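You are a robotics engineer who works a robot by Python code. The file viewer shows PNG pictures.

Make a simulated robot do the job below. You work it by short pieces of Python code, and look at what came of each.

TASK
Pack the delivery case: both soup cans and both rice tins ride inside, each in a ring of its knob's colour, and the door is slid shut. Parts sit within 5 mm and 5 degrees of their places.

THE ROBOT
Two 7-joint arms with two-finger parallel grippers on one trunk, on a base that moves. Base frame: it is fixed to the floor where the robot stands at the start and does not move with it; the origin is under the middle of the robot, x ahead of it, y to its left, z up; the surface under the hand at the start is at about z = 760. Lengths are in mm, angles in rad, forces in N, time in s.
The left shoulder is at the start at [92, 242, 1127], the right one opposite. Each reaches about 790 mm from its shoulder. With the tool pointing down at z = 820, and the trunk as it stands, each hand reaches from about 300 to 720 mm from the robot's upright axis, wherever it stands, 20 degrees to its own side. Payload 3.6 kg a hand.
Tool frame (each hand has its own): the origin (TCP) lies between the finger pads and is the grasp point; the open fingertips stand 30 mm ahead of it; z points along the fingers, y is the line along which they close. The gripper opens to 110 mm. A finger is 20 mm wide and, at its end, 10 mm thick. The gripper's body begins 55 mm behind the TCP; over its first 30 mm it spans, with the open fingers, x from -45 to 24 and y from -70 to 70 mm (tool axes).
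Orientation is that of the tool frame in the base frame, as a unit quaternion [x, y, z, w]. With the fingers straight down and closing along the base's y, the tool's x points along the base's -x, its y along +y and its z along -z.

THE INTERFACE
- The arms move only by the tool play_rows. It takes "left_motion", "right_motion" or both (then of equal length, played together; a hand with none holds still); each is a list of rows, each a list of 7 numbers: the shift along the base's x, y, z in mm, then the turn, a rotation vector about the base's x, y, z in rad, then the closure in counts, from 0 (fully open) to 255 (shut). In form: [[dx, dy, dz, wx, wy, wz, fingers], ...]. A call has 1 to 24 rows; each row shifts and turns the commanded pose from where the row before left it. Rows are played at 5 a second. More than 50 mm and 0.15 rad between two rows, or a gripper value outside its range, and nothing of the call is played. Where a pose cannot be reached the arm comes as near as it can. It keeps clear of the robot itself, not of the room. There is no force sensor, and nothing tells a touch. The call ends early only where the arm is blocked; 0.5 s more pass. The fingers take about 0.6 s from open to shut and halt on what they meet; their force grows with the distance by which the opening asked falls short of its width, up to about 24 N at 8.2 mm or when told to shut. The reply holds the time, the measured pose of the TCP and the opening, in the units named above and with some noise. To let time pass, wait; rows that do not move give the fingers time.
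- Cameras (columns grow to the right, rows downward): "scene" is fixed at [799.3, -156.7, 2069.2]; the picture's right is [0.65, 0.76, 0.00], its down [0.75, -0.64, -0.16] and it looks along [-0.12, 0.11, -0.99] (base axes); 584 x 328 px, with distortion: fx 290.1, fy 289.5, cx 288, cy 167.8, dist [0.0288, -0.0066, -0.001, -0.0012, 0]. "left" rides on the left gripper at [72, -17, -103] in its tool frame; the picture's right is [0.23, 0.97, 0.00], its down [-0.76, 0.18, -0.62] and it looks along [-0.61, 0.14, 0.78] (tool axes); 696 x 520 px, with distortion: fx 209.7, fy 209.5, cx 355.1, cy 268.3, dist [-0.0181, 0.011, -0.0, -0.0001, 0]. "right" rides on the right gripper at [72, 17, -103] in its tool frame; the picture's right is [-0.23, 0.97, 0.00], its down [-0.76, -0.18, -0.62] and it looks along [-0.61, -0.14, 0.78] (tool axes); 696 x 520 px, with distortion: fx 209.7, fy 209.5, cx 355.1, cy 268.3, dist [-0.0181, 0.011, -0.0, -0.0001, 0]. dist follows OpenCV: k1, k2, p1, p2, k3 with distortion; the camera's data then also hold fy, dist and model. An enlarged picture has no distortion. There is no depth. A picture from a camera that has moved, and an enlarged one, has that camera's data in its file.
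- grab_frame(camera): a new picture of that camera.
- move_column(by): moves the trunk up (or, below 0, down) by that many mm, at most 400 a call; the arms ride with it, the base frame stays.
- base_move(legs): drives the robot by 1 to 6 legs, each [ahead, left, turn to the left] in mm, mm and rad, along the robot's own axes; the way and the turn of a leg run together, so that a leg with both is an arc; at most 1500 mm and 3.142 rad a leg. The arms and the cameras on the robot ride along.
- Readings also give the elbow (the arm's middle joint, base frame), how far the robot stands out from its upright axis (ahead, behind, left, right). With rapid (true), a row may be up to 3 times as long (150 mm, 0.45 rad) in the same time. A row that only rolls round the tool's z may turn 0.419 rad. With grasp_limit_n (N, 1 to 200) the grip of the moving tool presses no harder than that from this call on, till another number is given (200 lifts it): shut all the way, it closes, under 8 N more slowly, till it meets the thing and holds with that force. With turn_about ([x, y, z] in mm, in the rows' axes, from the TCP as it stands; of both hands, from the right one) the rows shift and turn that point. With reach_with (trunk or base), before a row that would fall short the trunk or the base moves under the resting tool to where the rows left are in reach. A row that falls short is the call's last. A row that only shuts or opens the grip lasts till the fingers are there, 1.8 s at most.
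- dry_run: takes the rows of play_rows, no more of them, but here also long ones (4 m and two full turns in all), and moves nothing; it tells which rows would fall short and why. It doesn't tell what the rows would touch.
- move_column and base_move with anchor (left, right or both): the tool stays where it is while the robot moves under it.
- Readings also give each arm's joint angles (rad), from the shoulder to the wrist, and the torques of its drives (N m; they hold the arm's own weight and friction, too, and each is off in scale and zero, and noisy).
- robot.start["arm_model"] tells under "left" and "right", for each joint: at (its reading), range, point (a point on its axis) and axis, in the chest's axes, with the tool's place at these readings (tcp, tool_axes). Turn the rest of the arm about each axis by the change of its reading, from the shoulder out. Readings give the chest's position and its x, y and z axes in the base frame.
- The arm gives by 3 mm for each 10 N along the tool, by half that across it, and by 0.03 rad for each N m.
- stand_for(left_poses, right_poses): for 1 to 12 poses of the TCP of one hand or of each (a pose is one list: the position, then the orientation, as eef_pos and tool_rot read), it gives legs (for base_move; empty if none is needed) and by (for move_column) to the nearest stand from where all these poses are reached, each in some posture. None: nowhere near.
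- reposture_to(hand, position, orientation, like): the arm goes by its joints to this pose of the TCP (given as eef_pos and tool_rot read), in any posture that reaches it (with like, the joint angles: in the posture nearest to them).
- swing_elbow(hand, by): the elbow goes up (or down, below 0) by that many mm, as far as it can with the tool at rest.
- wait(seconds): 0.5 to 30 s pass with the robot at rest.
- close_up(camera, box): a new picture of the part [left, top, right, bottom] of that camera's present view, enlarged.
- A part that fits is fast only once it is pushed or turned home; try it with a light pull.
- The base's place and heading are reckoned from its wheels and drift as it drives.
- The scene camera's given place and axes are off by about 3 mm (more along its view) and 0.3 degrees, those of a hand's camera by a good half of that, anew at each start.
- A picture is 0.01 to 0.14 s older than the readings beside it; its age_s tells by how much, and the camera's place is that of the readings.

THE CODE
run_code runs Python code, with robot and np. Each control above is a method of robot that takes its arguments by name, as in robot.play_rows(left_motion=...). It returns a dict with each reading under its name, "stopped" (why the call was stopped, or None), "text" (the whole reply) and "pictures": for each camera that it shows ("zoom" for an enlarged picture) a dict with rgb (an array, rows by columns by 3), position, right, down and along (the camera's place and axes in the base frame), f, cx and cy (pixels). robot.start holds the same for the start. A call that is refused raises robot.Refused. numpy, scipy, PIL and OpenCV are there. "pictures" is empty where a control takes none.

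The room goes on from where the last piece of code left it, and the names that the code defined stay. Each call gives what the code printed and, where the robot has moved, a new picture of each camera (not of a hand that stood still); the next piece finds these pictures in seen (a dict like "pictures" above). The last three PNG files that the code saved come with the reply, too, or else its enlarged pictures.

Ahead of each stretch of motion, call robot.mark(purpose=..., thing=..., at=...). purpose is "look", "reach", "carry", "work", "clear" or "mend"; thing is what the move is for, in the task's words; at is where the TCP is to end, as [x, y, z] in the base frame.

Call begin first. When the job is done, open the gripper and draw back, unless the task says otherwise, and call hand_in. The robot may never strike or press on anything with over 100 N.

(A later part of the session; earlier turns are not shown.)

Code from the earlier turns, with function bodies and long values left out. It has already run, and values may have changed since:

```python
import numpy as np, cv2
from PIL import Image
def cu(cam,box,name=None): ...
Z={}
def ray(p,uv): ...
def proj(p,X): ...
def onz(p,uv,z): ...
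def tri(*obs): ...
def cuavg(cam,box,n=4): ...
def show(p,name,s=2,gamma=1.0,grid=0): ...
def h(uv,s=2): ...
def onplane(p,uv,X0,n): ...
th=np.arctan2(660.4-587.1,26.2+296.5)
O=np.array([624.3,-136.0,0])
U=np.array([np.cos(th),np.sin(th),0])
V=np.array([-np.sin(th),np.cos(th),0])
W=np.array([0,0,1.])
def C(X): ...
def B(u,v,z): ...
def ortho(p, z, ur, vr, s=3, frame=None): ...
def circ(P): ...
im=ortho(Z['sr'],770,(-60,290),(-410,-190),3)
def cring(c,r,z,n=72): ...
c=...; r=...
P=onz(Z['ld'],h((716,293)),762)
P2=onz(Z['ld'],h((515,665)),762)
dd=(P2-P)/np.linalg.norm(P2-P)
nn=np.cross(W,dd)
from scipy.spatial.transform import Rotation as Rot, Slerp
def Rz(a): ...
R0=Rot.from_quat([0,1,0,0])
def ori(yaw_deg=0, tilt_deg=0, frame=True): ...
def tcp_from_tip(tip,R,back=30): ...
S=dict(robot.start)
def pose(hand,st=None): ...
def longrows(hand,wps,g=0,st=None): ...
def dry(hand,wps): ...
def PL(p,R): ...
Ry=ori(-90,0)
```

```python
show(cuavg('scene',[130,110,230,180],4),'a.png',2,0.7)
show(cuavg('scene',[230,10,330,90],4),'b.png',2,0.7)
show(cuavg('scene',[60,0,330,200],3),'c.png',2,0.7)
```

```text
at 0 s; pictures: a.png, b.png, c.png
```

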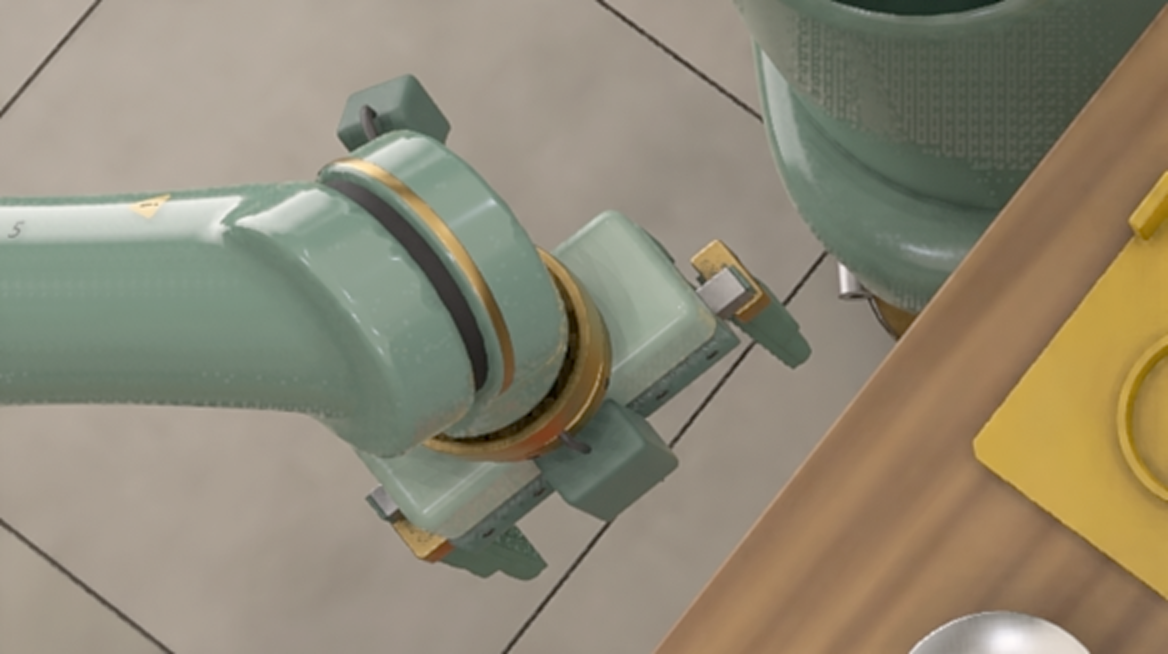

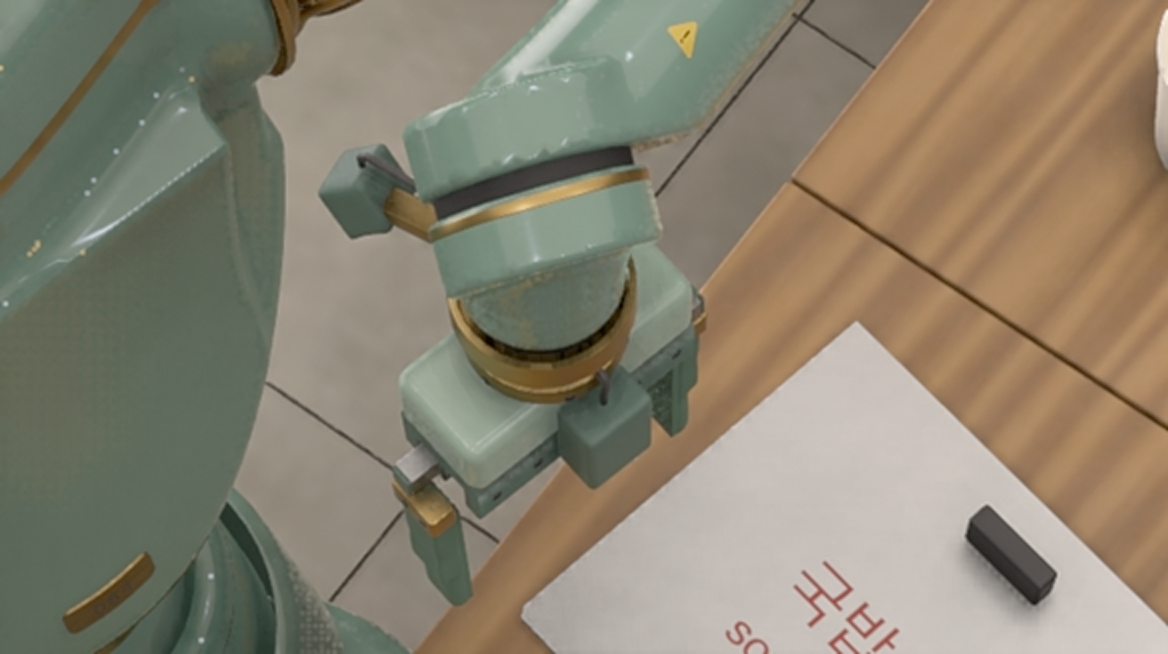

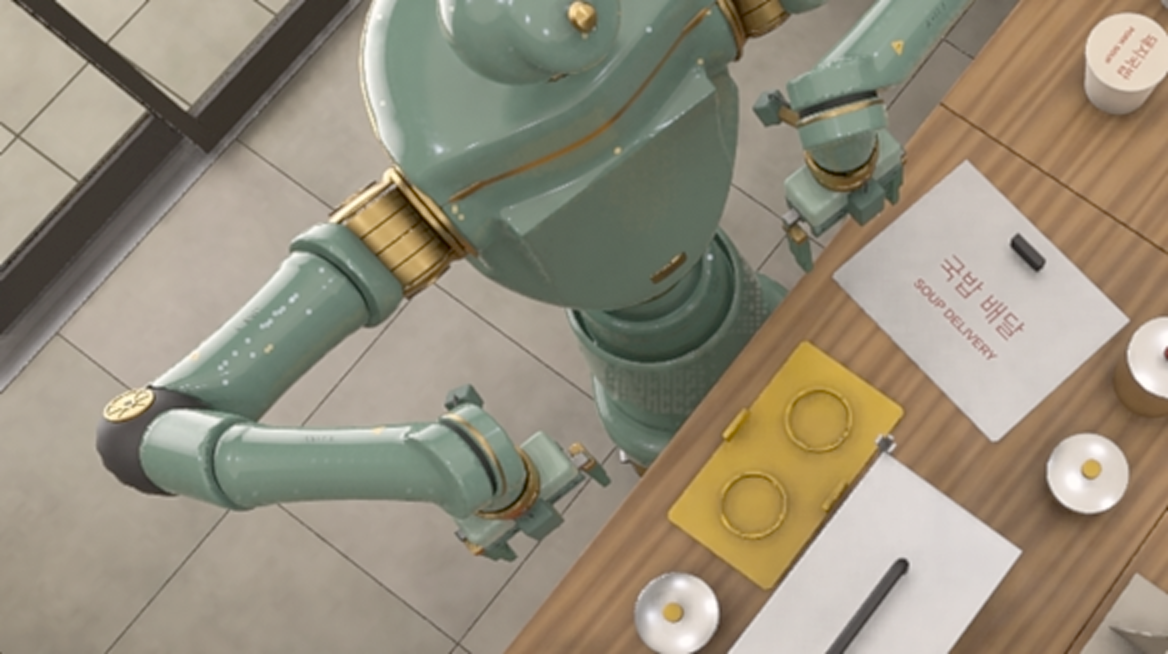

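```python
from scipy.optimize import least_squares
AM=robot.start['arm_model']
def rodr(a,t):
    K=np.array([[0,-a[2],a[1]],[a[2],0,-a[0]],[-a[1],a[0],0]]);return np.eye(3)+np.sin(t)*K+(1-np.cos(t))*K@K
MM={}
for hd in AM:
    m=AM[hd];ax=np.array(m['axis']);ax/=np.linalg.norm(ax,axis=1)[:,None]
    MM[hd]=dict(ax=ax,pt=np.array(m['point']),at=np.array(m['at']),rg=np.array(m['range']),tcp=np.array(m['tcp']),R=np.array(m['tool_axes']).T)
def fk(hd,q,chest):
    m=MM[hd];R,t=chest[1].copy(),chest[0].copy();pts=[];axs=[]
    for i in range(7):
        pts.append(R@m['pt'][i]+t);axs.append(R@m['ax'][i])
        Ri=rodr(m['ax'][i],q[i]-m['at'][i]); t=t+R@(m['pt'][i]-Ri@m['pt'][i]); R=R@Ri
    return R@m['tcp']+t,R@m['R'],np.array(pts),np.array(axs)
def chest_of(st): return np.array(st['chest position'],float),np.array(st['chest axes'],float).T
def ik_path(hd,q,wps,chest,pr=True):
    m=MM[hd];q=np.array(q,float);out=[]
    for nm,P,Q in wps:
        p0,r0,_,_=fk(hd,q,chest);r0=Rot.from_matrix(r0);rv=(Q*r0.inv()).as_rotvec()
        n=int(max(np.linalg.norm(P-p0)/20,np.linalg.norm(rv)/.08,1))+1
        for k in range(1,n+1):
            pt=p0+(P-p0)*k/n;rt=Rot.from_rotvec(rv*k/n)*r0
            for it in range(6):
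                p,r,pts,axs=fk(hd,q,chest)
                e=np.r_[(pt-p)/200,(rt*Rot.from_matrix(r).inv()).as_rotvec()]
                J=np.r_[np.cross(axs,p-pts).T/200,axs.T]
                Ji=J.T@np.linalg.inv(J@J.T+1e-4*np.eye(6))
                mid=m['rg'].mean(1);hw=(m['rg'][:,1]-m['rg'][:,0])/2
                g=-((q-mid)/hw)**7*0.03
                q=np.clip(q+np.clip(Ji@e,-.2,.2)+(np.eye(7)-Ji@J)@g,m['rg'][:,0],m['rg'][:,1])
        p,r,pts,axs=fk(hd,q,chest)
        if pr: print(f'{nm:10s} err {np.linalg.norm(p-P):5.1f} {(Q*Rot.from_matrix(r).inv()).magnitude():.2f} q',' '.join(f'{x:5.2f}' for x in q),'elbow',C(pts[3]).round(0),'sw',round(np.linalg.norm(pts[5]-pts[1])))
        out.append(q.copy())
    return out
ch0=chest_of(S)
print(fk('right',S['right_joint angles'],ch0)[0],fk('left',S['left_joint angles'],ch0)[0])
def hand_R(yaw,lean_u=0,lean_v=0):
    # yaw of tool from the case heading; then fingers pointed toward +u by lean_u (deg), toward +v by lean_v
    return Rot.from_rotvec(-np.radians(lean_u)*V)*Rot.from_rotvec(np.radians(lean_v)*U)*ori(yaw,0)
def T(nm,u,v,z,R): return (nm,tcp_from_tip(B(u,v,z),R),R)
def chest_at(u,v): return (B(u,v,0)+Rz(th).apply(ch0[0]),Rz(th).as_matrix()@ch0[1])
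ch=chest_at(-555,100)
Rt=hand_R(-180,40); Rr=hand_R(-180,22); Rr2=Rz(-np.pi/2)*Rr
wr=[T('ytab hi',-231,124,900,hand_R(-90)),T('ytab',-231,124,765,hand_R(-90)),T('ylift',-231,124,924,hand_R(-90)),T('yin',-105,0,924,hand_R(-90)),T('up',-130,-20,1000,hand_R(-110)),
    T('riceR',-200,-130,900,Rt),T('riceR',-120,-130,820,Rt),T('riceR up',-160,-100,1000,Rt),T('place',-15,-76,985,Rt),T('pushs',-120,0,930,Rt),T('push',0,0,930,Rt),
    T('back',-120,-100,950,Rt),T('red hi',115,-388,860,Rr),T('red',115,-388,768,Rr),T('red up',115,-388,900,Rr),T('red out',-150,-380,920,Rr),T('red turn',-220,0,920,Rr2),T('red in',-105,0,784,Rr2),T('up',-160,-50,900,Rr2),
    T('soupR',-176,-315,862,Rt),T('place',-15,-76,880,Rt),T('pushs',-120,0,785,Rt),T('push',0,0,785,Rt)]
qr=ik_path('right',S['right_joint angles'],wr,ch)
for yw in (0,-180):
    Rl=hand_R(yw,40); Rl2=Rz(-0.4)*Rl
    Rd=hand_R(yw-10.8); Rdv=Rot.from_rotvec(-np.pi/2*V)*hand_R(yw-90)
    wl=[T('mid',-50,300,1000,hand_R(yw/2,20)),T('riceL',208,353,820,Rl),T('up',-100,300,1000,Rl),T('place',-15,76,985,Rl2),T('back',-120,250,1000,Rl),T('soupL',205,535,862,Rl),T('up',-100,300,920,Rl),T('place',-15,76,880,Rl2),
     T('back',-120,300,950,Rl),T('door',-54,579,765,Rd),T('door up',-54,579,1050,Rd),T('door turn',-150,400,1200,Rot.from_rotvec(-np.pi/4*V)*hand_R(yw-90)),T('door top',-8,0,1290,Rdv),T('door dn',-8,0,1000,Rdv)]
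    print('left',yw); ql=ik_path('left',S['left_joint angles'],wl,ch)
p=robot.start['pictures']['left']
show(cuavg('left',[240,0,440,90],3),'a.png',2,0.6)
```

```text
[ 431.2 -291.5 1131.2] [ 387.7  139.5 1134.9]
ytab hi    err   0.0 0.00 q  1.92  0.12 -1.71  2.09 -2.01  1.67 -0.12 elbow [-152. -150. 1169.] sw 352
ytab       err   0.0 0.00 q  1.68  0.06 -1.98  1.98 -2.25  1.46 -0.02 elbow [-151. -135. 1087.] sw 379
ylift      err   0.0 0.00 q  1.99  0.12 -1.69  2.09 -1.92  1.66 -0.13 elbow [-156. -151. 1192.] sw 352
yin        err   0.0 0.00 q  2.05  0.52 -1.84  1.96 -1.89  1.64 -0.68 elbow [-186. -273. 1197.] sw 384
up         err   0.0 0.00 q  2.19  0.61 -1.73  2.04 -1.80  1.81 -0.41 elbow [-211. -298. 1232.] sw 365
riceR      err 134.7 0.63 q  2.30  1.12 -2.54  2.51 -2.86  1.77  1.48 elbow [-321. -416. 1182.] sw 242
riceR      err  38.6 0.36 q  2.14  0.70 -2.57  2.51 -2.86  1.45  1.84 elbow [-222. -331. 1193.] sw 242
riceR up   err  95.3 0.28 q  2.56  1.00 -2.11  2.51 -2.49  1.64  1.33 elbow [-317. -389. 1252.] sw 242
place      err   0.0 0.00 q  2.28  0.77 -2.05  2.24 -2.50  1.42  1.20 elbow [-244. -340. 1233.] sw 314
pushs      err   0.0 0.00 q  2.20  0.41 -2.08  2.49 -2.74  1.71  1.67 elbow [-187. -243. 1238.] sw 247
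push       err   0.0 0.00 q  2.16  0.46 -2.10  2.09 -2.59  1.40  1.44 elbow [-187. -257. 1223.] sw 352
back       err  51.9 0.14 q  2.36  0.89 -2.23  2.51 -2.74  1.56  1.42 elbow [-274. -370. 1230.] sw 242
red hi     err   0.0 0.00 q  1.82  0.91 -1.92  0.99 -1.69  1.10 -0.25 elbow [-249. -371. 1128.] sw 556
red        err   0.0 0.00 q  1.58  0.83 -1.83  0.81 -1.62  0.94 -0.29 elbow [-236. -351. 1075.] sw 574
red up     err   0.0 0.00 q  1.87  0.94 -1.85  1.01 -1.78  1.23 -0.27 elbow [-255. -376. 1139.] sw 553
red out    err   0.0 0.00 q  1.96  1.83 -1.74  2.18 -2.17  1.49 -0.07 elbow [-513. -450. 1113.] sw 331
red turn   err   0.0 0.00 q  1.82  0.28 -1.63  2.18 -2.33  2.39  2.59 elbow [-154. -199. 1141.] sw 330
red in     err   0.0 0.00 q  1.67  0.23 -1.90  1.68 -2.40  1.98  2.42 elbow [-154. -185. 1086.] sw 444
up         err   0.0 0.00 q  1.95  0.44 -1.83  2.10 -2.24  2.13  2.47 elbow [-171. -249. 1170.] sw 349
soupR      err   0.0 0.00 q  1.94  2.03 -2.13  2.50 -2.66  0.95  0.48 elbow [-575. -431. 1092.] sw 246
place      err   0.0 0.00 q  1.96  0.75 -2.08  2.21 -2.85  1.42  1.33 elbow [-219. -336. 1160.] sw 322
pushs      err  12.9 0.11 q  2.10 -0.06 -2.57  2.30 -2.86  1.43  2.36 elbow [-160. -106. 1203.] sw 300
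push       err   0.0 0.00 q  2.01  0.20 -2.47  1.93 -2.83  1.15  1.95 elbow [-156. -185. 1176.] sw 391
left 0
mid        err   0.0 0.00 q  2.09  0.87 -1.68  2.10  2.04 -1.77  1.79 elbow [-249.  562. 1195.] sw 348
riceL      err   0.0 0.00 q  1.51  0.53 -1.56  1.06  1.19 -0.93  1.04 elbow [-188.  475. 1054.] sw 547
up         err  15.5 0.05 q  1.91  1.00 -1.52  2.51  1.68 -1.94  2.19 elbow [-270.  588. 1155.] sw 242
place      err   0.0 0.00 q  1.77  0.34 -1.48  1.97  1.46 -1.71  1.77 elbow [-158.  419. 1128.] sw 381
back       err  19.2 0.06 q  2.05  0.76 -1.64  2.51  1.76 -2.01  2.47 elbow [-225.  537. 1191.] sw 242
soupL      err   0.0 0.00 q  1.53  0.76 -1.43  0.88  1.58 -0.87  0.39 elbow [-223.  537. 1072.] sw 568
up         err  17.4 0.05 q  1.58  1.00 -1.55  2.51  1.31 -1.92  2.18 elbow [-272.  588. 1091.] sw 242
place      err   0.0 0.00 q  1.50  0.34 -1.54  1.94  1.13 -1.62  1.73 elbow [-170.  420. 1046.] sw 389
back       err  44.2 0.14 q  1.66  1.01 -1.50  2.51  1.49 -2.01  2.26 elbow [-274.  592. 1108.] sw 242
door       err   0.0 0.00 q  1.38  1.18 -1.49  1.42  1.90 -1.51  0.50 elbow [-327.  619. 1074.] sw 493
door up    err   0.0 0.00 q  2.08  1.18 -1.53  1.42  2.59 -2.46  1.02 elbow [-323.  620. 1172.] sw 493
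door turn  err   0.0 0.00 q  2.43  1.29 -1.23  2.36  2.47 -2.18  0.27 elbow [-380.  635. 1203.] sw 283
door top   err   0.0 0.00 q  2.39 -0.08 -1.58  1.68  1.36 -2.12  0.85 elbow [-211.  288. 1307.] sw 445
door dn    err   0.0 0.00 q  1.90 -0.25 -2.08  1.73  1.16 -2.41  1.50 elbow [-167.  240. 1149.] sw 434
left -180
mid        err   0.0 0.00 q  1.85  0.86 -1.39  2.10  2.07 -2.00  0.31 elbow [-238.  560. 1151.] sw 348
riceL      err   0.0 0.00 q  1.42  0.52 -1.38  1.06  1.12 -1.01 -2.15 elbow [-193.  473. 1035.] sw 547
up         err  15.0 0.05 q  1.79  0.99 -1.39  2.51  1.71 -2.03 -0.94 elbow [-267.  587. 1135.] sw 242
place      err   0.0 0.00 q  1.69  0.33 -1.40  1.97  1.46 -1.79 -1.38 elbow [-158.  416. 1106.] sw 381
back       err  18.7 0.06 q  1.97  0.77 -1.57  2.51  1.79 -2.08 -0.65 elbow [-222.  537. 1176.] sw 242
soupL      err   0.0 0.00 q  1.50  0.76 -1.36  0.88  1.54 -0.89 -2.76 elbow [-224.  536. 1067.] sw 568
up         err  17.3 0.05 q  1.55  1.00 -1.52  2.51  1.32 -1.93 -0.97 elbow [-273.  588. 1086.] sw 242
place      err   0.0 0.00 q  1.49  0.34 -1.53  1.94  1.13 -1.62 -1.42 elbow [-170.  419. 1044.] sw 389
back       err  44.2 0.14 q  1.67  1.02 -1.51  2.51  1.49 -2.01 -0.88 elbow [-274.  592. 1110.] sw 242
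door       err   0.0 0.00 q  1.38  1.18 -1.49  1.42  1.90 -1.51 -2.64 elbow [-327.  619. 1073.] sw 493
door up    err   0.0 0.00 q  2.05  1.18 -1.49  1.42  2.60 -2.48 -2.10 elbow [-322.  619. 1170.] sw 493
door turn  err   0.0 0.00 q  2.32  1.28 -1.11  2.36  2.49 -2.24 -2.83 elbow [-372.  634. 1198.] sw 283
door top   err   0.0 0.00 q  2.36 -0.08 -1.55  1.68  1.34 -2.16 -2.31 elbow [-205.  288. 1298.] sw 445
door dn    err   0.0 0.00 q  1.89 -0.25 -2.08  1.73  1.15 -2.41 -1.65 elbow [-166.  241. 1148.] sw 434
at 0 s; pictures: a.png
```

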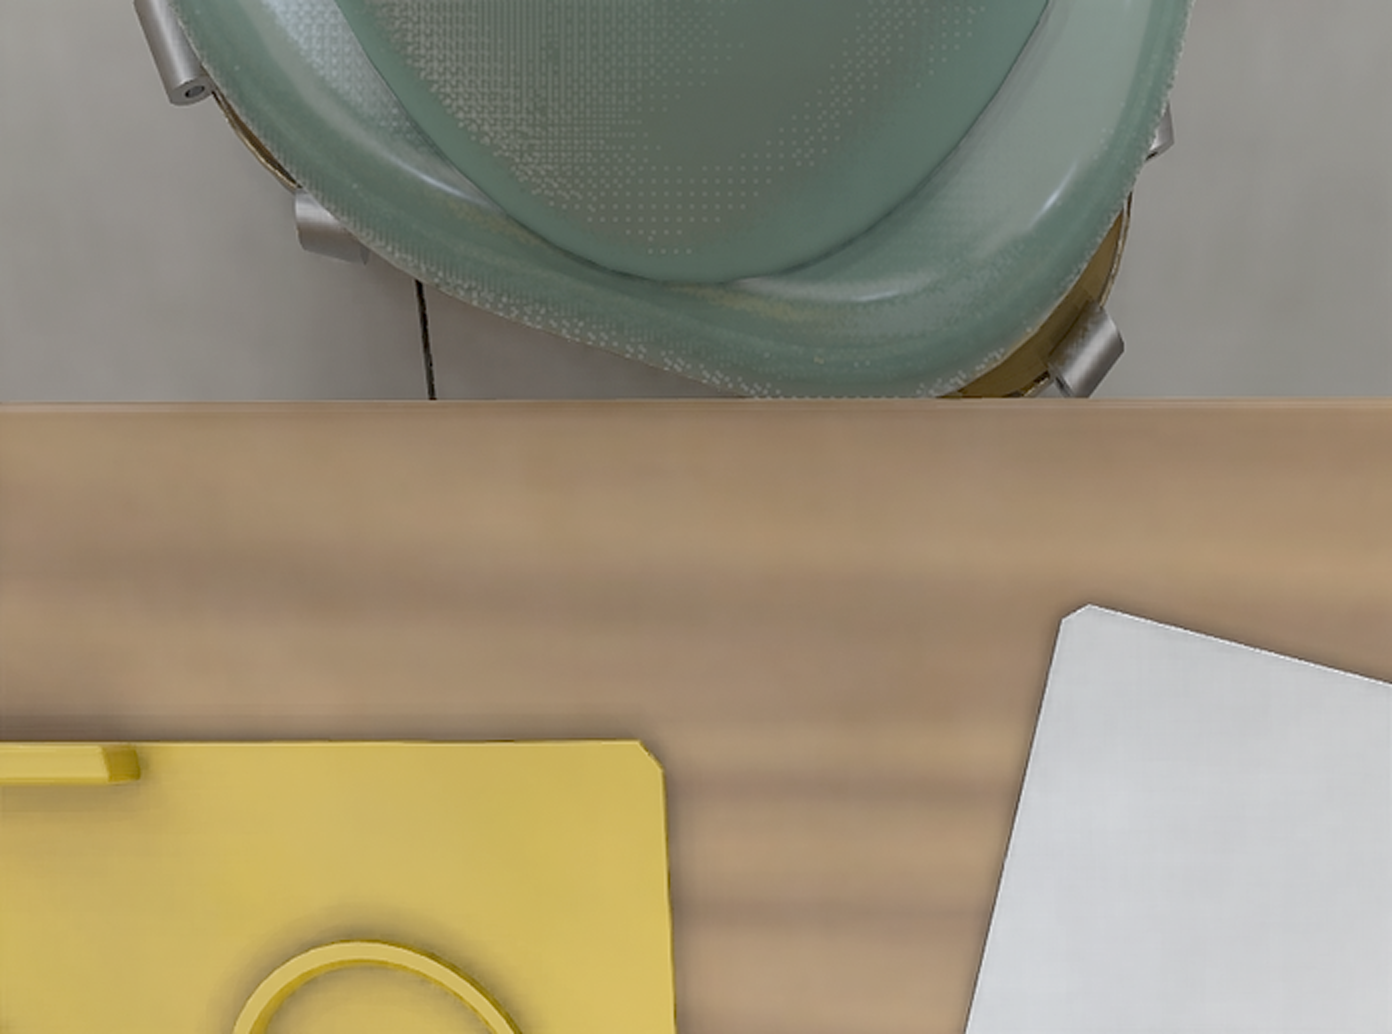

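```python
for k in Z: Z[k]['cam']={'s':'scene','l':'left','r':'right'}[k[0]]; Z[k]['stand']=0
_cu=cu; STAND=0
def cu(cam,box,name=None):
    p=dict(_cu(cam,box,name)); p['cam']=cam; p['stand']=STAND; return p
PAR={};PRI={}
def par(n,v,s): PAR[n]=float(v);PRI[n]=(float(v),float(s))
for c,(st,sr) in dict(scene=(3,.005),left=(1.6,.003),right=(1.6,.003)).items():
    for i in range(3): par(f'{c}_t{i}',0,st*(1.6 if (c=='scene' and i==2) else 1)); par(f'{c}_r{i}',0,sr)
def corr(p,P=None):
    P=P or PAR; c=p['cam']; A=np.array([p['right'],p['down'],p['along']],float).T
    q=dict(p); pos=np.array(p['position'],float)+A@np.array([P[f'{c}_t{i}'] for i in range(3)])
    rv=np.array([P[f'{c}_r{i}'] for i in range(3)]); n=np.linalg.norm(rv)
    if n>0: A=A@rodr(rv/n,n)
    s=p.get('stand',0)
    if s and c!='scene':
        Rm=rodr(W,P[f'st{s}_a']); pos=Rm@(pos-O)+O+np.array([P[f'st{s}_x'],P[f'st{s}_y'],0]); A=Rm@A
    q['position']=pos;q['right'],q['down'],q['along']=A.T; return q
def frm(P,n,u,v,z):
    a=P[n+'_a'];c,s=np.cos(a),np.sin(a); return np.array([P[n+'_x']+c*u-s*v,P[n+'_y']+s*u+c*v,z])
OBS=[]
def ob(p,uv,fn,name='',sig=0.25):
    OBS.append((p,np.array(uv,float),fn,name,sig*p['f']/(290 if p['cam']=='scene' else 210)))
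def solve(verbose=1.8):
    keys=list(PAR)
    def res(x,det=False):
        P=dict(zip(keys,x));r=[];cache={}
        for p,uv,fn,name,sig in OBS:
            if id(p) not in cache: cache[id(p)]=corr(p,P)
            X=fn(P);q=proj(cache[id(p)],X)
            if len(q)==2:
                d=q[1]-q[0];d/=np.linalg.norm(d);e=np.array([(uv-q[0])@np.array([-d[1],d[0]]),0.])
            else: e=q[0]-uv
            r.append(e/sig)
        if det: return r
        return np.r_[np.concatenate(r),[(P[k]-PRI[k][0])/PRI[k][1] for k in keys]]
    s=least_squares(res,[PAR[k] for k in keys],x_scale=[min(PRI[k][1],3 if not k.endswith('_a') else .01) for k in keys],loss='soft_l1',f_scale=2)
    PAR.update(zip(keys,s.x)); cov=np.linalg.inv(s.jac.T@s.jac); global SD; SD=dict(zip(keys,np.sqrt(np.diag(cov))))
    rr=res(s.x,True); print('rms',np.sqrt(np.mean(np.square(rr))).round(2))
    for o,e in zip(OBS,rr):
        if np.linalg.norm(e)>verbose: print('  res',o[3],o[0]['cam'],e)
def pp(*pre):
    print(', '.join(f'{k}={PAR[k]:.4f}±{SD[k]:.4f}' if (k.endswith('_a') or '_r' in k[-3:]) else f'{k}={PAR[k]:.1f}±{SD[k]:.1f}' for k in PAR if k.startswith(pre)))
for n,v,s in [('c_x',624,20),('c_y',-137,20),('c_a',th,.1),('z0',760,5),('c_wt',165,10),('c_zt',1024,10),('c_D',188,10),('c_uf',-10,10),('c_wf',176,10),('c_ci',164,10),('c_ur',1,10),('c_ra',151,10),('c_wb',163,10),
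              ('c_g1',776,10),('c_g2',919,10),('c_mo',12,5),('c_mi',9,5),('c_gap',4,5),('c_fl',15,10),('c_fz',1043,10),('c_fu1',-16,10),('c_fu2',4,10),('c_fv',183,10),
              ('y_x',455,20),('y_y',-45,20),('y_a',th,.1),('t_w',160,5),('t_d',90,5),('t_t',4,1),('t_ch',5,2),('t_h',21,5),('t_l',25,3),('t_k',8,2)]: par(n,v,s)
cf=lambda f:(lambda P: frm(P,'c',*f(P)))
for uv,sv,back in [((629,49),1,0),((855,212),1,1),((557,617),-1,1),((327,443),-1,0)]:
    ob(Z['s6'],h(uv),cf(lambda P,sv=sv,back=back:(back*P['c_D'],sv*P['c_wt'],P['c_zt'])),'top',0.25 if back else .5)
ob(Z['s4'],h((845,410)),cf(lambda P:(0,-P['c_wt'],P['c_zt'])),'topFR')
ob(Z['r8'],h((697,722)),cf(lambda P:(0,P['c_wt'],P['c_zt'])),'topFL',.5)
ob(Z['l9'],h((340,549)),cf(lambda P:(0,-P['c_wt'],P['c_zt'])),'topFR',.5)
def edge(f1,f2): return lambda P: np.array([frm(P,'c',*f1(P)),frm(P,'c',*f2(P))])
tf=edge(lambda P:(0,-100,P['c_zt']),lambda P:(0,100,P['c_zt']))
for p,uv in [(Z['r8'],(0,915)),(Z['r8'],(600,742)),(Z['l9'],(500,548)),(Z['l9'],(1390,557)),(Z['s4'],(1160,0)),(Z['s4'],(900,338)),(Z['s6'],(590,100))]: ob(p,h(uv),tf,'topedge')
bl=cf(lambda P:(P['c_uf'],P['c_wf'],P['z0']+2)); br=cf(lambda P:(P['c_uf'],-P['c_wf'],P['z0']+2))
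ob(Z['r4'],h((279,120)),bl,'bl');ob(Z['r7'],h((1081,688)),bl,'bl');ob(Z['l3'],(640,128),bl,'bl',.4);ob(Z['l4'],h((985,188)),br,'br');ob(Z['r2'],(492,291),br,'br',.4)
ob(Z['r8'],h((905,594)),cf(lambda P:(P['c_uf'],P['c_wf'],P['c_zt'])),'chTL');ob(Z['l9'],h((152,488)),cf(lambda P:(P['c_uf'],-P['c_wf'],P['c_zt'])),'chTR')
ob(Z['r8'],h((727,638)),cf(lambda P:(P['c_uf'],P['c_ci'],P['c_zt'])),'chTLi');ob(Z['l9'],h((262,488)),cf(lambda P:(P['c_uf'],-P['c_ci'],P['c_zt'])),'chTRi')
ob(Z['r4'],h((220,150)),cf(lambda P:(P['c_uf'],P['c_ci'],P['z0']+2)),'chBLi');ob(Z['l4'],h((1030,196)),cf(lambda P:(P['c_uf'],-P['c_ci'],P['z0']+2)),'chBRi')
for p,sv,pts in [(Z['r4'],1,[(151,235),(160,240),(213,275),(222,281),(703,579),(720,591),(813,650),(828,659),(805,561),(918,628),(199,343),(774,720)]),(Z['l4'],-1,[(1117,246),(1107,252),(1043,293),(1032,299),(494,650),(477,662),(375,730),(360,739),(413,662),(294,739),(1108,347),(476,784)])]:
    i=0
    for g in ('c_g1','c_g2'):
        for m,sg in [('c_mo',-1),('c_mi',-1),('c_mi',1),('c_mo',1)]:
            ob(p,h(pts[i]),cf(lambda P,g=g,m=m,sg=sg,sv=sv:(P['c_ur'],sv*P['c_ra'],P[g]+sg*P[m])),'rail'); i+=1
    ob(p,h(pts[8]),cf(lambda P,sv=sv:(P['c_ur'],sv*P['c_wb'],P['c_g2']-P['c_mi'])),'wall')
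    ob(p,h(pts[9]),cf(lambda P,sv=sv:(P['c_ur'],sv*P['c_wb'],P['c_g2']+P['c_mo'])),'wall')
    ob(p,h(pts[10]),cf(lambda P,sv=sv:(P['c_fl'],sv*P['c_ra'],P['c_g1']+P['c_gap'])),'flare')
    ob(p,h(pts[11]),cf(lambda P,sv=sv:(P['c_fl'],sv*P['c_ra'],P['c_g2']+P['c_gap'])),'flare')
# yellow tray
def tedge(n,side,z=None):
    def f(P):
        zz=P['z0']+P['t_t']; a,b={'near':((-1,-1),(-1,1)),'far':((1,-1),(1,1)),'left':((-1,1),(1,1)),'right':((-1,-1),(1,-1))}[side]
        return np.array([frm(P,n,a[0]*P['t_d'],a[1]*P['t_w'],zz),frm(P,n,b[0]*P['t_d'],b[1]*P['t_w'],zz)])
    return f
for p,side,pts in [(Z['l1'],'near',[(50,96.5),(620,95)]),(Z['l1'],'far',[(200,428.5),(640,428.5)]),(Z['l1'],'left',[(641,115),(655,415)]),(Z['l1'],'right',[(38,112),(180,416)]),
                   (Z['r1'],'near',[(92,286),(563,14)]),(Z['r1'],'far',[(160,482),(522,323)]),(Z['r1'],'left',[(575,22),(535,305)]),(Z['r1'],'right',[(87,300),(144,478)]),
                   (Z['s1'],'near',[(156,225),(301,39)]),(Z['s1'],'far',[(270,307),(413,119)]),(Z['s1'],'left',[(310,38),(412,109)]),(Z['s1'],'right',[(157,233),(259,308)])]:
    for uv in pts: ob(p,uv,tedge('y',side),'y'+side,.4)
for (a,b),du,sv in zip([((378,314),(512,602)),((402,404),(523,692)),((862,312),(1080,278)),((880,404),(1082,372))],[0,1,0,1],[-1,-1,1,1]):
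    f=lambda P,du=du,sv=sv: frm(P,'y',-P['t_d']+du*P['t_k'],sv*P['t_l'],P['z0']+P['t_t']+P['t_h'])
    ob(Z['l6'],h(a),f,'tab',.3);ob(Z['r6'],h(b),f,'tab',.3)
for uv,sv,top in [((456,574),-1,0),((878,381),1,0),((540,617),-1,1),((984,424),1,1)]:
    ob(Z['r7'],h(uv),lambda P,sv=sv,top=top: frm(P,'y',P['t_d']-P['t_k'],sv*P['t_l'],P['z0']+P['t_t']+top*P['t_h']),'fartab',.3)
for n,v in [('k1',(531,-291,833)),('k2',(516,-484,874))]:
    for a,x in zip('xyz',v): par(n+'_'+a,x,20)
pt=lambda n:(lambda P: np.array([P[n+'_x'],P[n+'_y'],P[n+'_z']]))
ob(Z['s4'],h((760,187)),pt('k1'),'k1');ob(Z['r2'],(489,178),pt('k1'),'k1');ob(Z['l8'],h((566,594)),pt('k1'),'k1')
ob(Z['s4'],h((361,447)),pt('k2'),'k2');ob(Z['r2'],(154,258),pt('k2'),'k2',.4)
for n,v,s in [('d_x',447,20),('d_y',325,20),('d_a',.035,.1),('d_w',171,10),('d_h',135,10),('d_t',3,1)]: par(n,v,s)
df=lambda a,b:(lambda P: frm(P,'d',a*P['d_w'],b*P['d_h'],P['z0']+P['d_t']))
for p,uv,a,b in [(Z['s3'],(126,136),-1,-1),(Z['s3'],(268,15),-1,1),(Z['s3'],(440,184),1,1),(Z['s3'],(298,313),1,-1),(Z['l2'],(210,42),-1,-1),(Z['l2'],(549,132),-1,1),(Z['l2'],(115,443),1,-1),(Z['r1'],(556,440),1,-1)]: ob(p,uv,df(a,b),'door',.5)
ob(Z['s5'],h((565,76)),df(1,1),'door');ob(Z['s5'],h((205,402)),df(1,-1),'door',.35)
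solve(); pp('scene');pp('left');pp('right');pp('c_','z0');pp('y_','t_');pp('k','d_')
```

```text
rms 0.47
  res chBRi left [ 1.4 -1.5]
scene_t0=-0.8±2.3, scene_r0=0.0010±0.0019, scene_t1=1.9±2.3, scene_r1=-0.0018±0.0019, scene_t2=1.6±3.5, scene_r2=-0.0003±0.0023
left_t0=0.7±1.4, left_r0=-0.0018±0.0013, left_t1=-1.1±1.3, left_r1=-0.0005±0.0018, left_t2=-1.4±1.3, left_r2=0.0014±0.0018
right_t0=0.5±1.4, right_r0=0.0007±0.0012, right_t1=1.1±1.3, right_r1=0.0017±0.0019, right_t2=1.1±1.2, right_r2=0.0020±0.0019
c_x=622.1±1.5, c_y=-137.1±1.4, c_a=0.2201±0.0023, z0=759.4±2.2, c_wt=164.3±0.7, c_zt=1027.2±1.5, c_D=188.1±1.0, c_uf=-8.3±0.3, c_wf=174.9±0.7, c_ci=164.3±0.7, c_ur=2.4±0.5, c_ra=150.6880±0.7498, c_wb=161.1±0.8, c_g1=776.5±2.2, c_g2=920.1±1.7, c_mo=11.7±0.2, c_mi=8.8±0.2, c_gap=3.7±0.3, c_fl=18.1±0.6, c_fz=1043.0±10.0, c_fu1=-16.0±10.0, c_fu2=4.0±10.0, c_fv=183.0±10.0
y_x=454.5±1.3, y_y=-45.4±1.2, y_a=0.2319±0.0023, t_w=159.9±0.6, t_d=89.6±0.4, t_t=4.4±0.7, t_ch=5.0±2.0, t_h=23.2±0.6, t_l=24.1±0.2, t_k=7.1±0.2
k1_x=530.4±1.5, k1_y=-290.9±1.5, k1_z=835.6±2.0, k2_x=516.4±1.7, k2_y=-482.9±2.2, k2_z=874.7±2.8, d_x=445.7±1.6, d_y=324.1±2.1, d_a=0.0345±0.0030, d_w=171.0±0.8, d_h=134.9±0.8, d_t=2.3±0.9
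at 0 s; pictures: none, as the robot has not moved
```

```python
def setframe():
    global O,U,V,th
    th=PAR['c_a'];O=np.array([PAR['c_x'],PAR['c_y'],0]);U=np.array([np.cos(th),np.sin(th),0]);V=np.array([-np.sin(th),np.cos(th),0])
setframe()
CMD={hd:[*pose(hd),0.] for hd in ('left','right')}
def G(w): return float(np.clip(255*(1-w/110),0,255))
def plan(hd,wps,v=42,w=0.135,blend=40,n=None,ramp=2.0):
    # wps: list of (pos,Rot,grip or None); returns sampled poses along a corner-rounded path with eased ends
    p0,R0_,g0=CMD[hd]; Ps=[np.array(p0)];Rs=[R0_];gs=[g0]
    for wp in wps:
        Ps.append(np.array(wp[0],float));Rs.append(wp[1]);gs.append(gs[-1] if len(wp)<3 or wp[2] is None else wp[2])
    L=[max(np.linalg.norm(Ps[i+1]-Ps[i])/v,(Rs[i+1]*Rs[i].inv()).magnitude()/w,1e-3) for i in range(len(wps))]
    s=np.r_[0,np.cumsum(L)];sl=Slerp(s,Rot.concatenate(Rs));Ps=np.array(Ps)
    def lin(t): return np.array([np.interp(t,s,Ps[:,k]) for k in range(3)])
    def at(t):
        for i in range(1,len(s)-1):
            b=min(blend/v,L[i-1]/2,L[i]/2)
            if abs(t-s[i])<b:
                a=(t-s[i]+b)/(2*b); ta,tb=s[i]-b+a*b,s[i]+a*b
                return lin(ta)*(1-a)+lin(tb)*a, Slerp([0,1],Rot.concatenate([sl(ta),sl(tb)]))(a)
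        return lin(t),sl(min(t,s[-1]))
    N=n or max(2,int(np.ceil(s[-1]+ramp)))
    r=min(ramp,N/2); tt=(np.arange(N*20)+.5)/20; vel=np.minimum(1,np.minimum(tt,N-tt)/r); cs=np.cumsum(vel);cs=cs/cs[-1]*s[-1]
    out=[]
    for k in range(N):
        t=cs[k*20+19] if k<N-1 else s[-1]; p,R=at(t); out.append((p,R,float(np.interp(t,s,gs))))
    return out
def torows(hd,seq):
    p,R,_=CMD[hd];rows=[]
    for q,Q,g in seq:
        rows.append([float(x) for x in [*(q-p),*(Q*R.inv()).as_rotvec(),round(g)]]);p,R=q,Q
    return rows
def report(hd):
    p,R=pose(hd);tip=p+30*R.apply([0,0,1])
    print(hd,'tip C',C(tip),'err',C(p)-C(CMD[hd][0]),'rot err mrad',(R*CMD[hd][1].inv()).as_rotvec()*1000,'w',S[hd+'_grip_width'],'elbow',C(S[hd+'_elbow']).round(0),'q',S[hd+'_joint angles'],'tq',S[hd+'_joint torques'])
def check(**seqs):
    ok=True
    for hd,seq in seqs.items():
        idx=sorted(set(np.linspace(0,len(seq)-1,min(24,len(seq))).round().astype(int)))
        t=robot.dry_run(**{hd+'_motion':torows(hd,[seq[i] for i in idx])})['text']; print(hd,len(seq),'rows:',t); ok&=t.startswith('every row')
    return ok
def play(kw={},**seqs):
    global S
    N=max(len(s) for s in seqs.values()); seqs={k:list(s)+[s[-1]]*(N-len(s)) for k,s in seqs.items()}
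    nc=int(np.ceil(N/24)); step=int(np.ceil(N/nc))
    for i in range(0,N,step):
        r=robot.play_rows(**{k+'_motion':torows(k,s[i:i+step]) for k,s in seqs.items()},**kw); S=r
        for k,s in seqs.items(): CMD[k]=list(s[i:i+step][-1])
        if r['stopped']:
            print('STOPPED',r['stopped'],r['text'])
            for k in seqs: report(k); CMD[k][0],CMD[k][1]=pose(k)
            return False
    for k in seqs: report(k)
    print('chest',S['chest position'],'t',S['clock'])
    return True
def tipC(u,v,z,R): return tcp_from_tip(B(u,v,z),R)
def mark(purpose,thing,at): robot.mark(purpose=purpose,thing=thing,at=[float(x) for x in at])
def grip(hd,g,n=1): return play(**{hd:[(CMD[hd][0],CMD[hd][1],g)]*n})
tabY=frm(PAR,'y',-PAR['t_d']+3.8,0,0); print(C(tabY))
RY=Rz(PAR['y_a']-th)*hand_R(-90)
seq=plan('right',[(tabY+[-5,-25,900],RY,G(45)),(tabY+[0,0,845],RY,G(45))])
if check(right=seq):
    mark('reach','yellow tray',tabY+[0,0,797]); play(right=seq)
```

```text
[-229.4  125.     0. ]
right 14 rows: every row is in reach
right tip C [-227.6  125.3  814.7] err [ 1.8  0.2 -0.3] rot err mrad [-0.3  2.8 -0.9] w 45.0 elbow [-271. -144. 1129.] q [1.81, 0.4, -1.934, 2.122, -2.161, 1.492, -0.494] tq [8.99, -0.91, 4.81, 0.99, 0.05, 0.12, -0.11]
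chest [74.0, 0.4, 1131.2] t 3.4
at 4 s; pictures: scene, right
```

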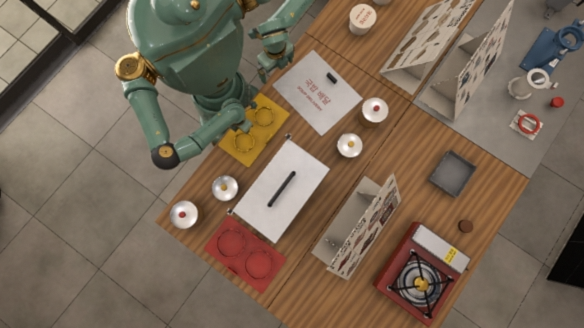

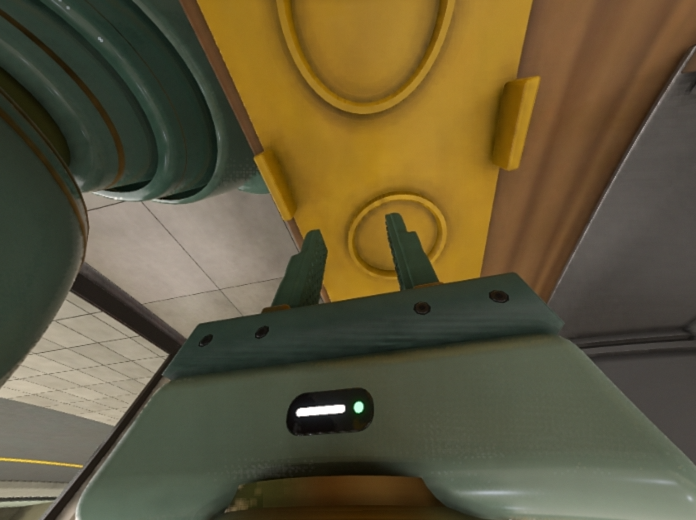

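```python
def box(f,u0,u1,v0,v1,z0,z1):
    c=lambda i,j,k:f((u0,u1)[i],(v0,v1)[j],(z0,z1)[k]);L=[]
    for a in (0,1):
        for b in (0,1): L+=[[c(0,a,b),c(1,a,b)],[c(a,0,b),c(a,1,b)],[c(a,b,0),c(a,b,1)]]
    return L
def tray_lines(f,ri=43):
    P=PAR;d,w,c=P['t_d'],P['t_w'],5
    L=[[f(*x,0) for x in [(-d,-w+c),(-d,w-c),(-d+c,w),(d-c,w),(d,w-c),(d,-w+c),(d-c,-w),(-d+c,-w),(-d,-w+c)]]]
    L+=box(f,-d,-d+8,-25,25,0,P['t_h'])+box(f,d-8,d,-25,25,0,P['t_h'])
    for s in (-1,1):
        for r in (ri,ri+4): L.append([f(r*np.cos(a),s*P.get('t_rv',76)+r*np.sin(a),P.get('t_rh',10)) for a in np.linspace(0,2*np.pi,49)])
    return L
def case_lines():
    P=PAR;f=lambda u,v,z:frm(P,'c',u,v,z);L=box(f,0,P['c_D'],-P['c_wt'],P['c_wt'],P['z0']+2,P['c_zt'])
    L.append([f(P['c_uf'],-P['c_wf'],P['z0']+2),f(P['c_uf'],P['c_wf'],P['z0']+2)])
    for s in (-1,1):
        for vv in (P['c_ci'],P['c_wf']): L.append([f(P['c_uf'],s*vv,P['z0']+2),f(P['c_uf'],s*vv,P['c_zt'])])
        for g in (P['c_g1'],P['c_g2']):
            for sg in (-1,1): L.append([f(u,s*P['c_ra'],g+sg*z) for u,z in [(185,P['c_gap']),(P['c_fl'],P['c_gap']),(P['c_ur'],P['c_mi']),(P['c_ur'],P['c_mo']),(185,P['c_mo'])]])
    return L
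def overlay(p,lines,name,s=2,gamma=.75,col=(0,255,255)):
    im=(255*(p['rgb']/255.)**gamma).astype(np.uint8); im=cv2.resize(im,None,fx=s,fy=s,interpolation=cv2.INTER_CUBIC); q=corr(p)
    for l in lines:
        l=np.array(l);pts=np.concatenate([np.linspace(l[i],l[i+1],max(2,int(np.linalg.norm(l[i+1]-l[i])/3)+1)) for i in range(len(l)-1)])
        d=(pts-q['position']);ok=(d@q['along'])>0.3*np.linalg.norm(d,axis=1);uv=(proj(q,pts)+.5)*s-.5
        for i in range(len(uv)-1):
            if ok[i] and ok[i+1]: cv2.line(im,tuple((uv[i]*16).astype(int).tolist()),tuple((uv[i+1]*16).astype(int).tolist()),col,1,cv2.LINE_AA,4)
    Image.fromarray(im).save(name)
def cuavg(cam,box,n=4):
    ps=[cu(cam,box) for i in range(n)]
    p=dict(ps[0]); p['rgb']=np.mean([q['rgb'].astype(float) for q in ps],0).astype(np.uint8)
    for k in ('position','right','down','along'): p[k]=np.mean([q[k] for q in ps],0)
    return p
yf=lambda u,v,z:frm(PAR,'y',u,v,PAR['z0']+PAR['t_t']+z)
Z['a1']=cuavg('right',[220,0,600,290]); overlay(Z['a1'],tray_lines(yf)+case_lines(),'a.png')
Z['a2']=cuavg('right',[500,0,696,400]); overlay(Z['a2'],tray_lines(yf)+case_lines(),'b.png')
print(Z['a1']['position'],cu('right',[0,0,300,300])['position'])
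```

```text
[371.3  12.4 947. ] [371.3  12.4 947. ]
at 4 s; pictures: a.png, b.png
```

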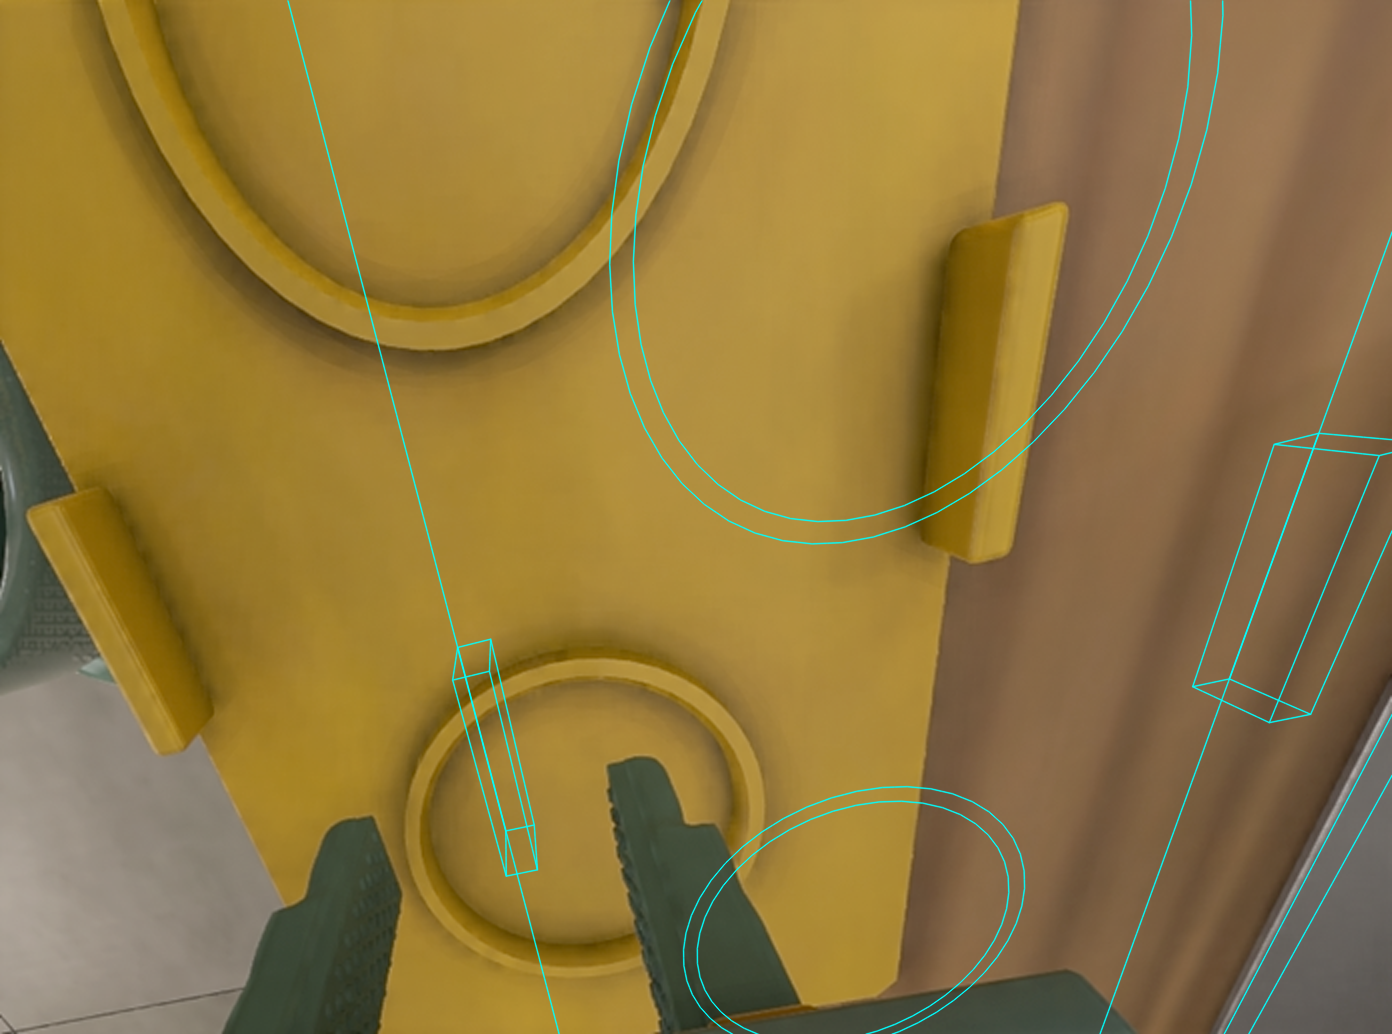

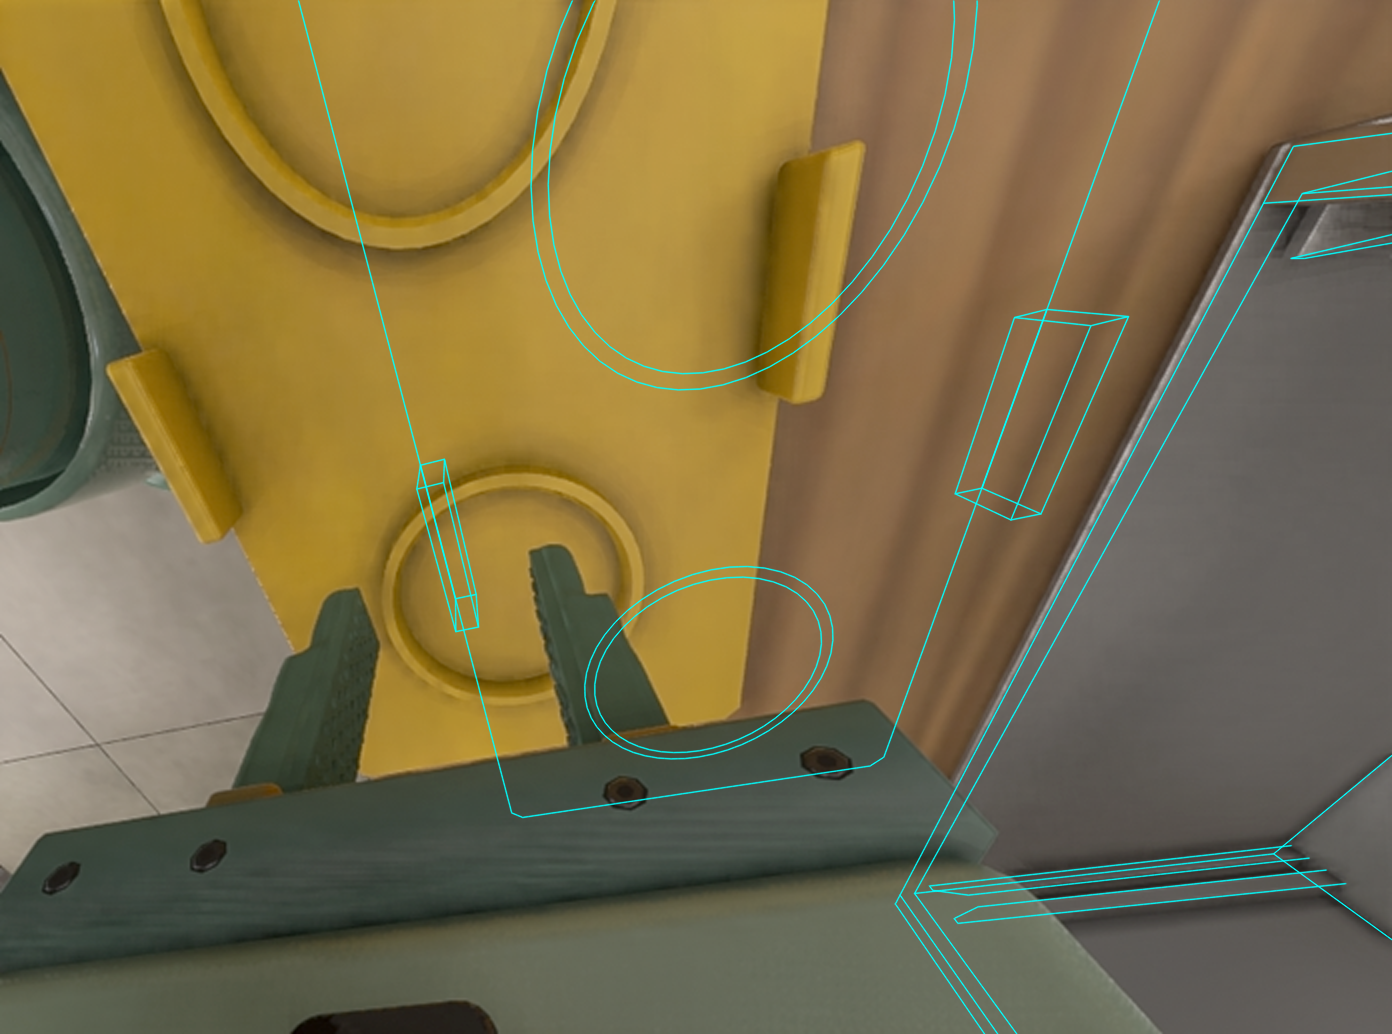

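```python
a=robot.start['pictures']['scene']['rgb'];b=robot.grab_frame(camera='scene')['pictures']['scene']['rgb']
d=np.abs(a.astype(int)-b.astype(int)).sum(2).clip(0,255).astype(np.uint8)
show(np.concatenate([b,np.dstack([d]*3)],0),'a.png',2)
Z['b1']=cuavg('scene',[200,80,320,185]); overlay(Z['b1'],tray_lines(yf)+case_lines(),'b.png')
Z['b2']=cuavg('left',[80,0,400,240]); overlay(Z['b2'],tray_lines(yf)+case_lines(),'c.png')
```

```text
at 4 s; pictures: a.png, b.png, c.png
```

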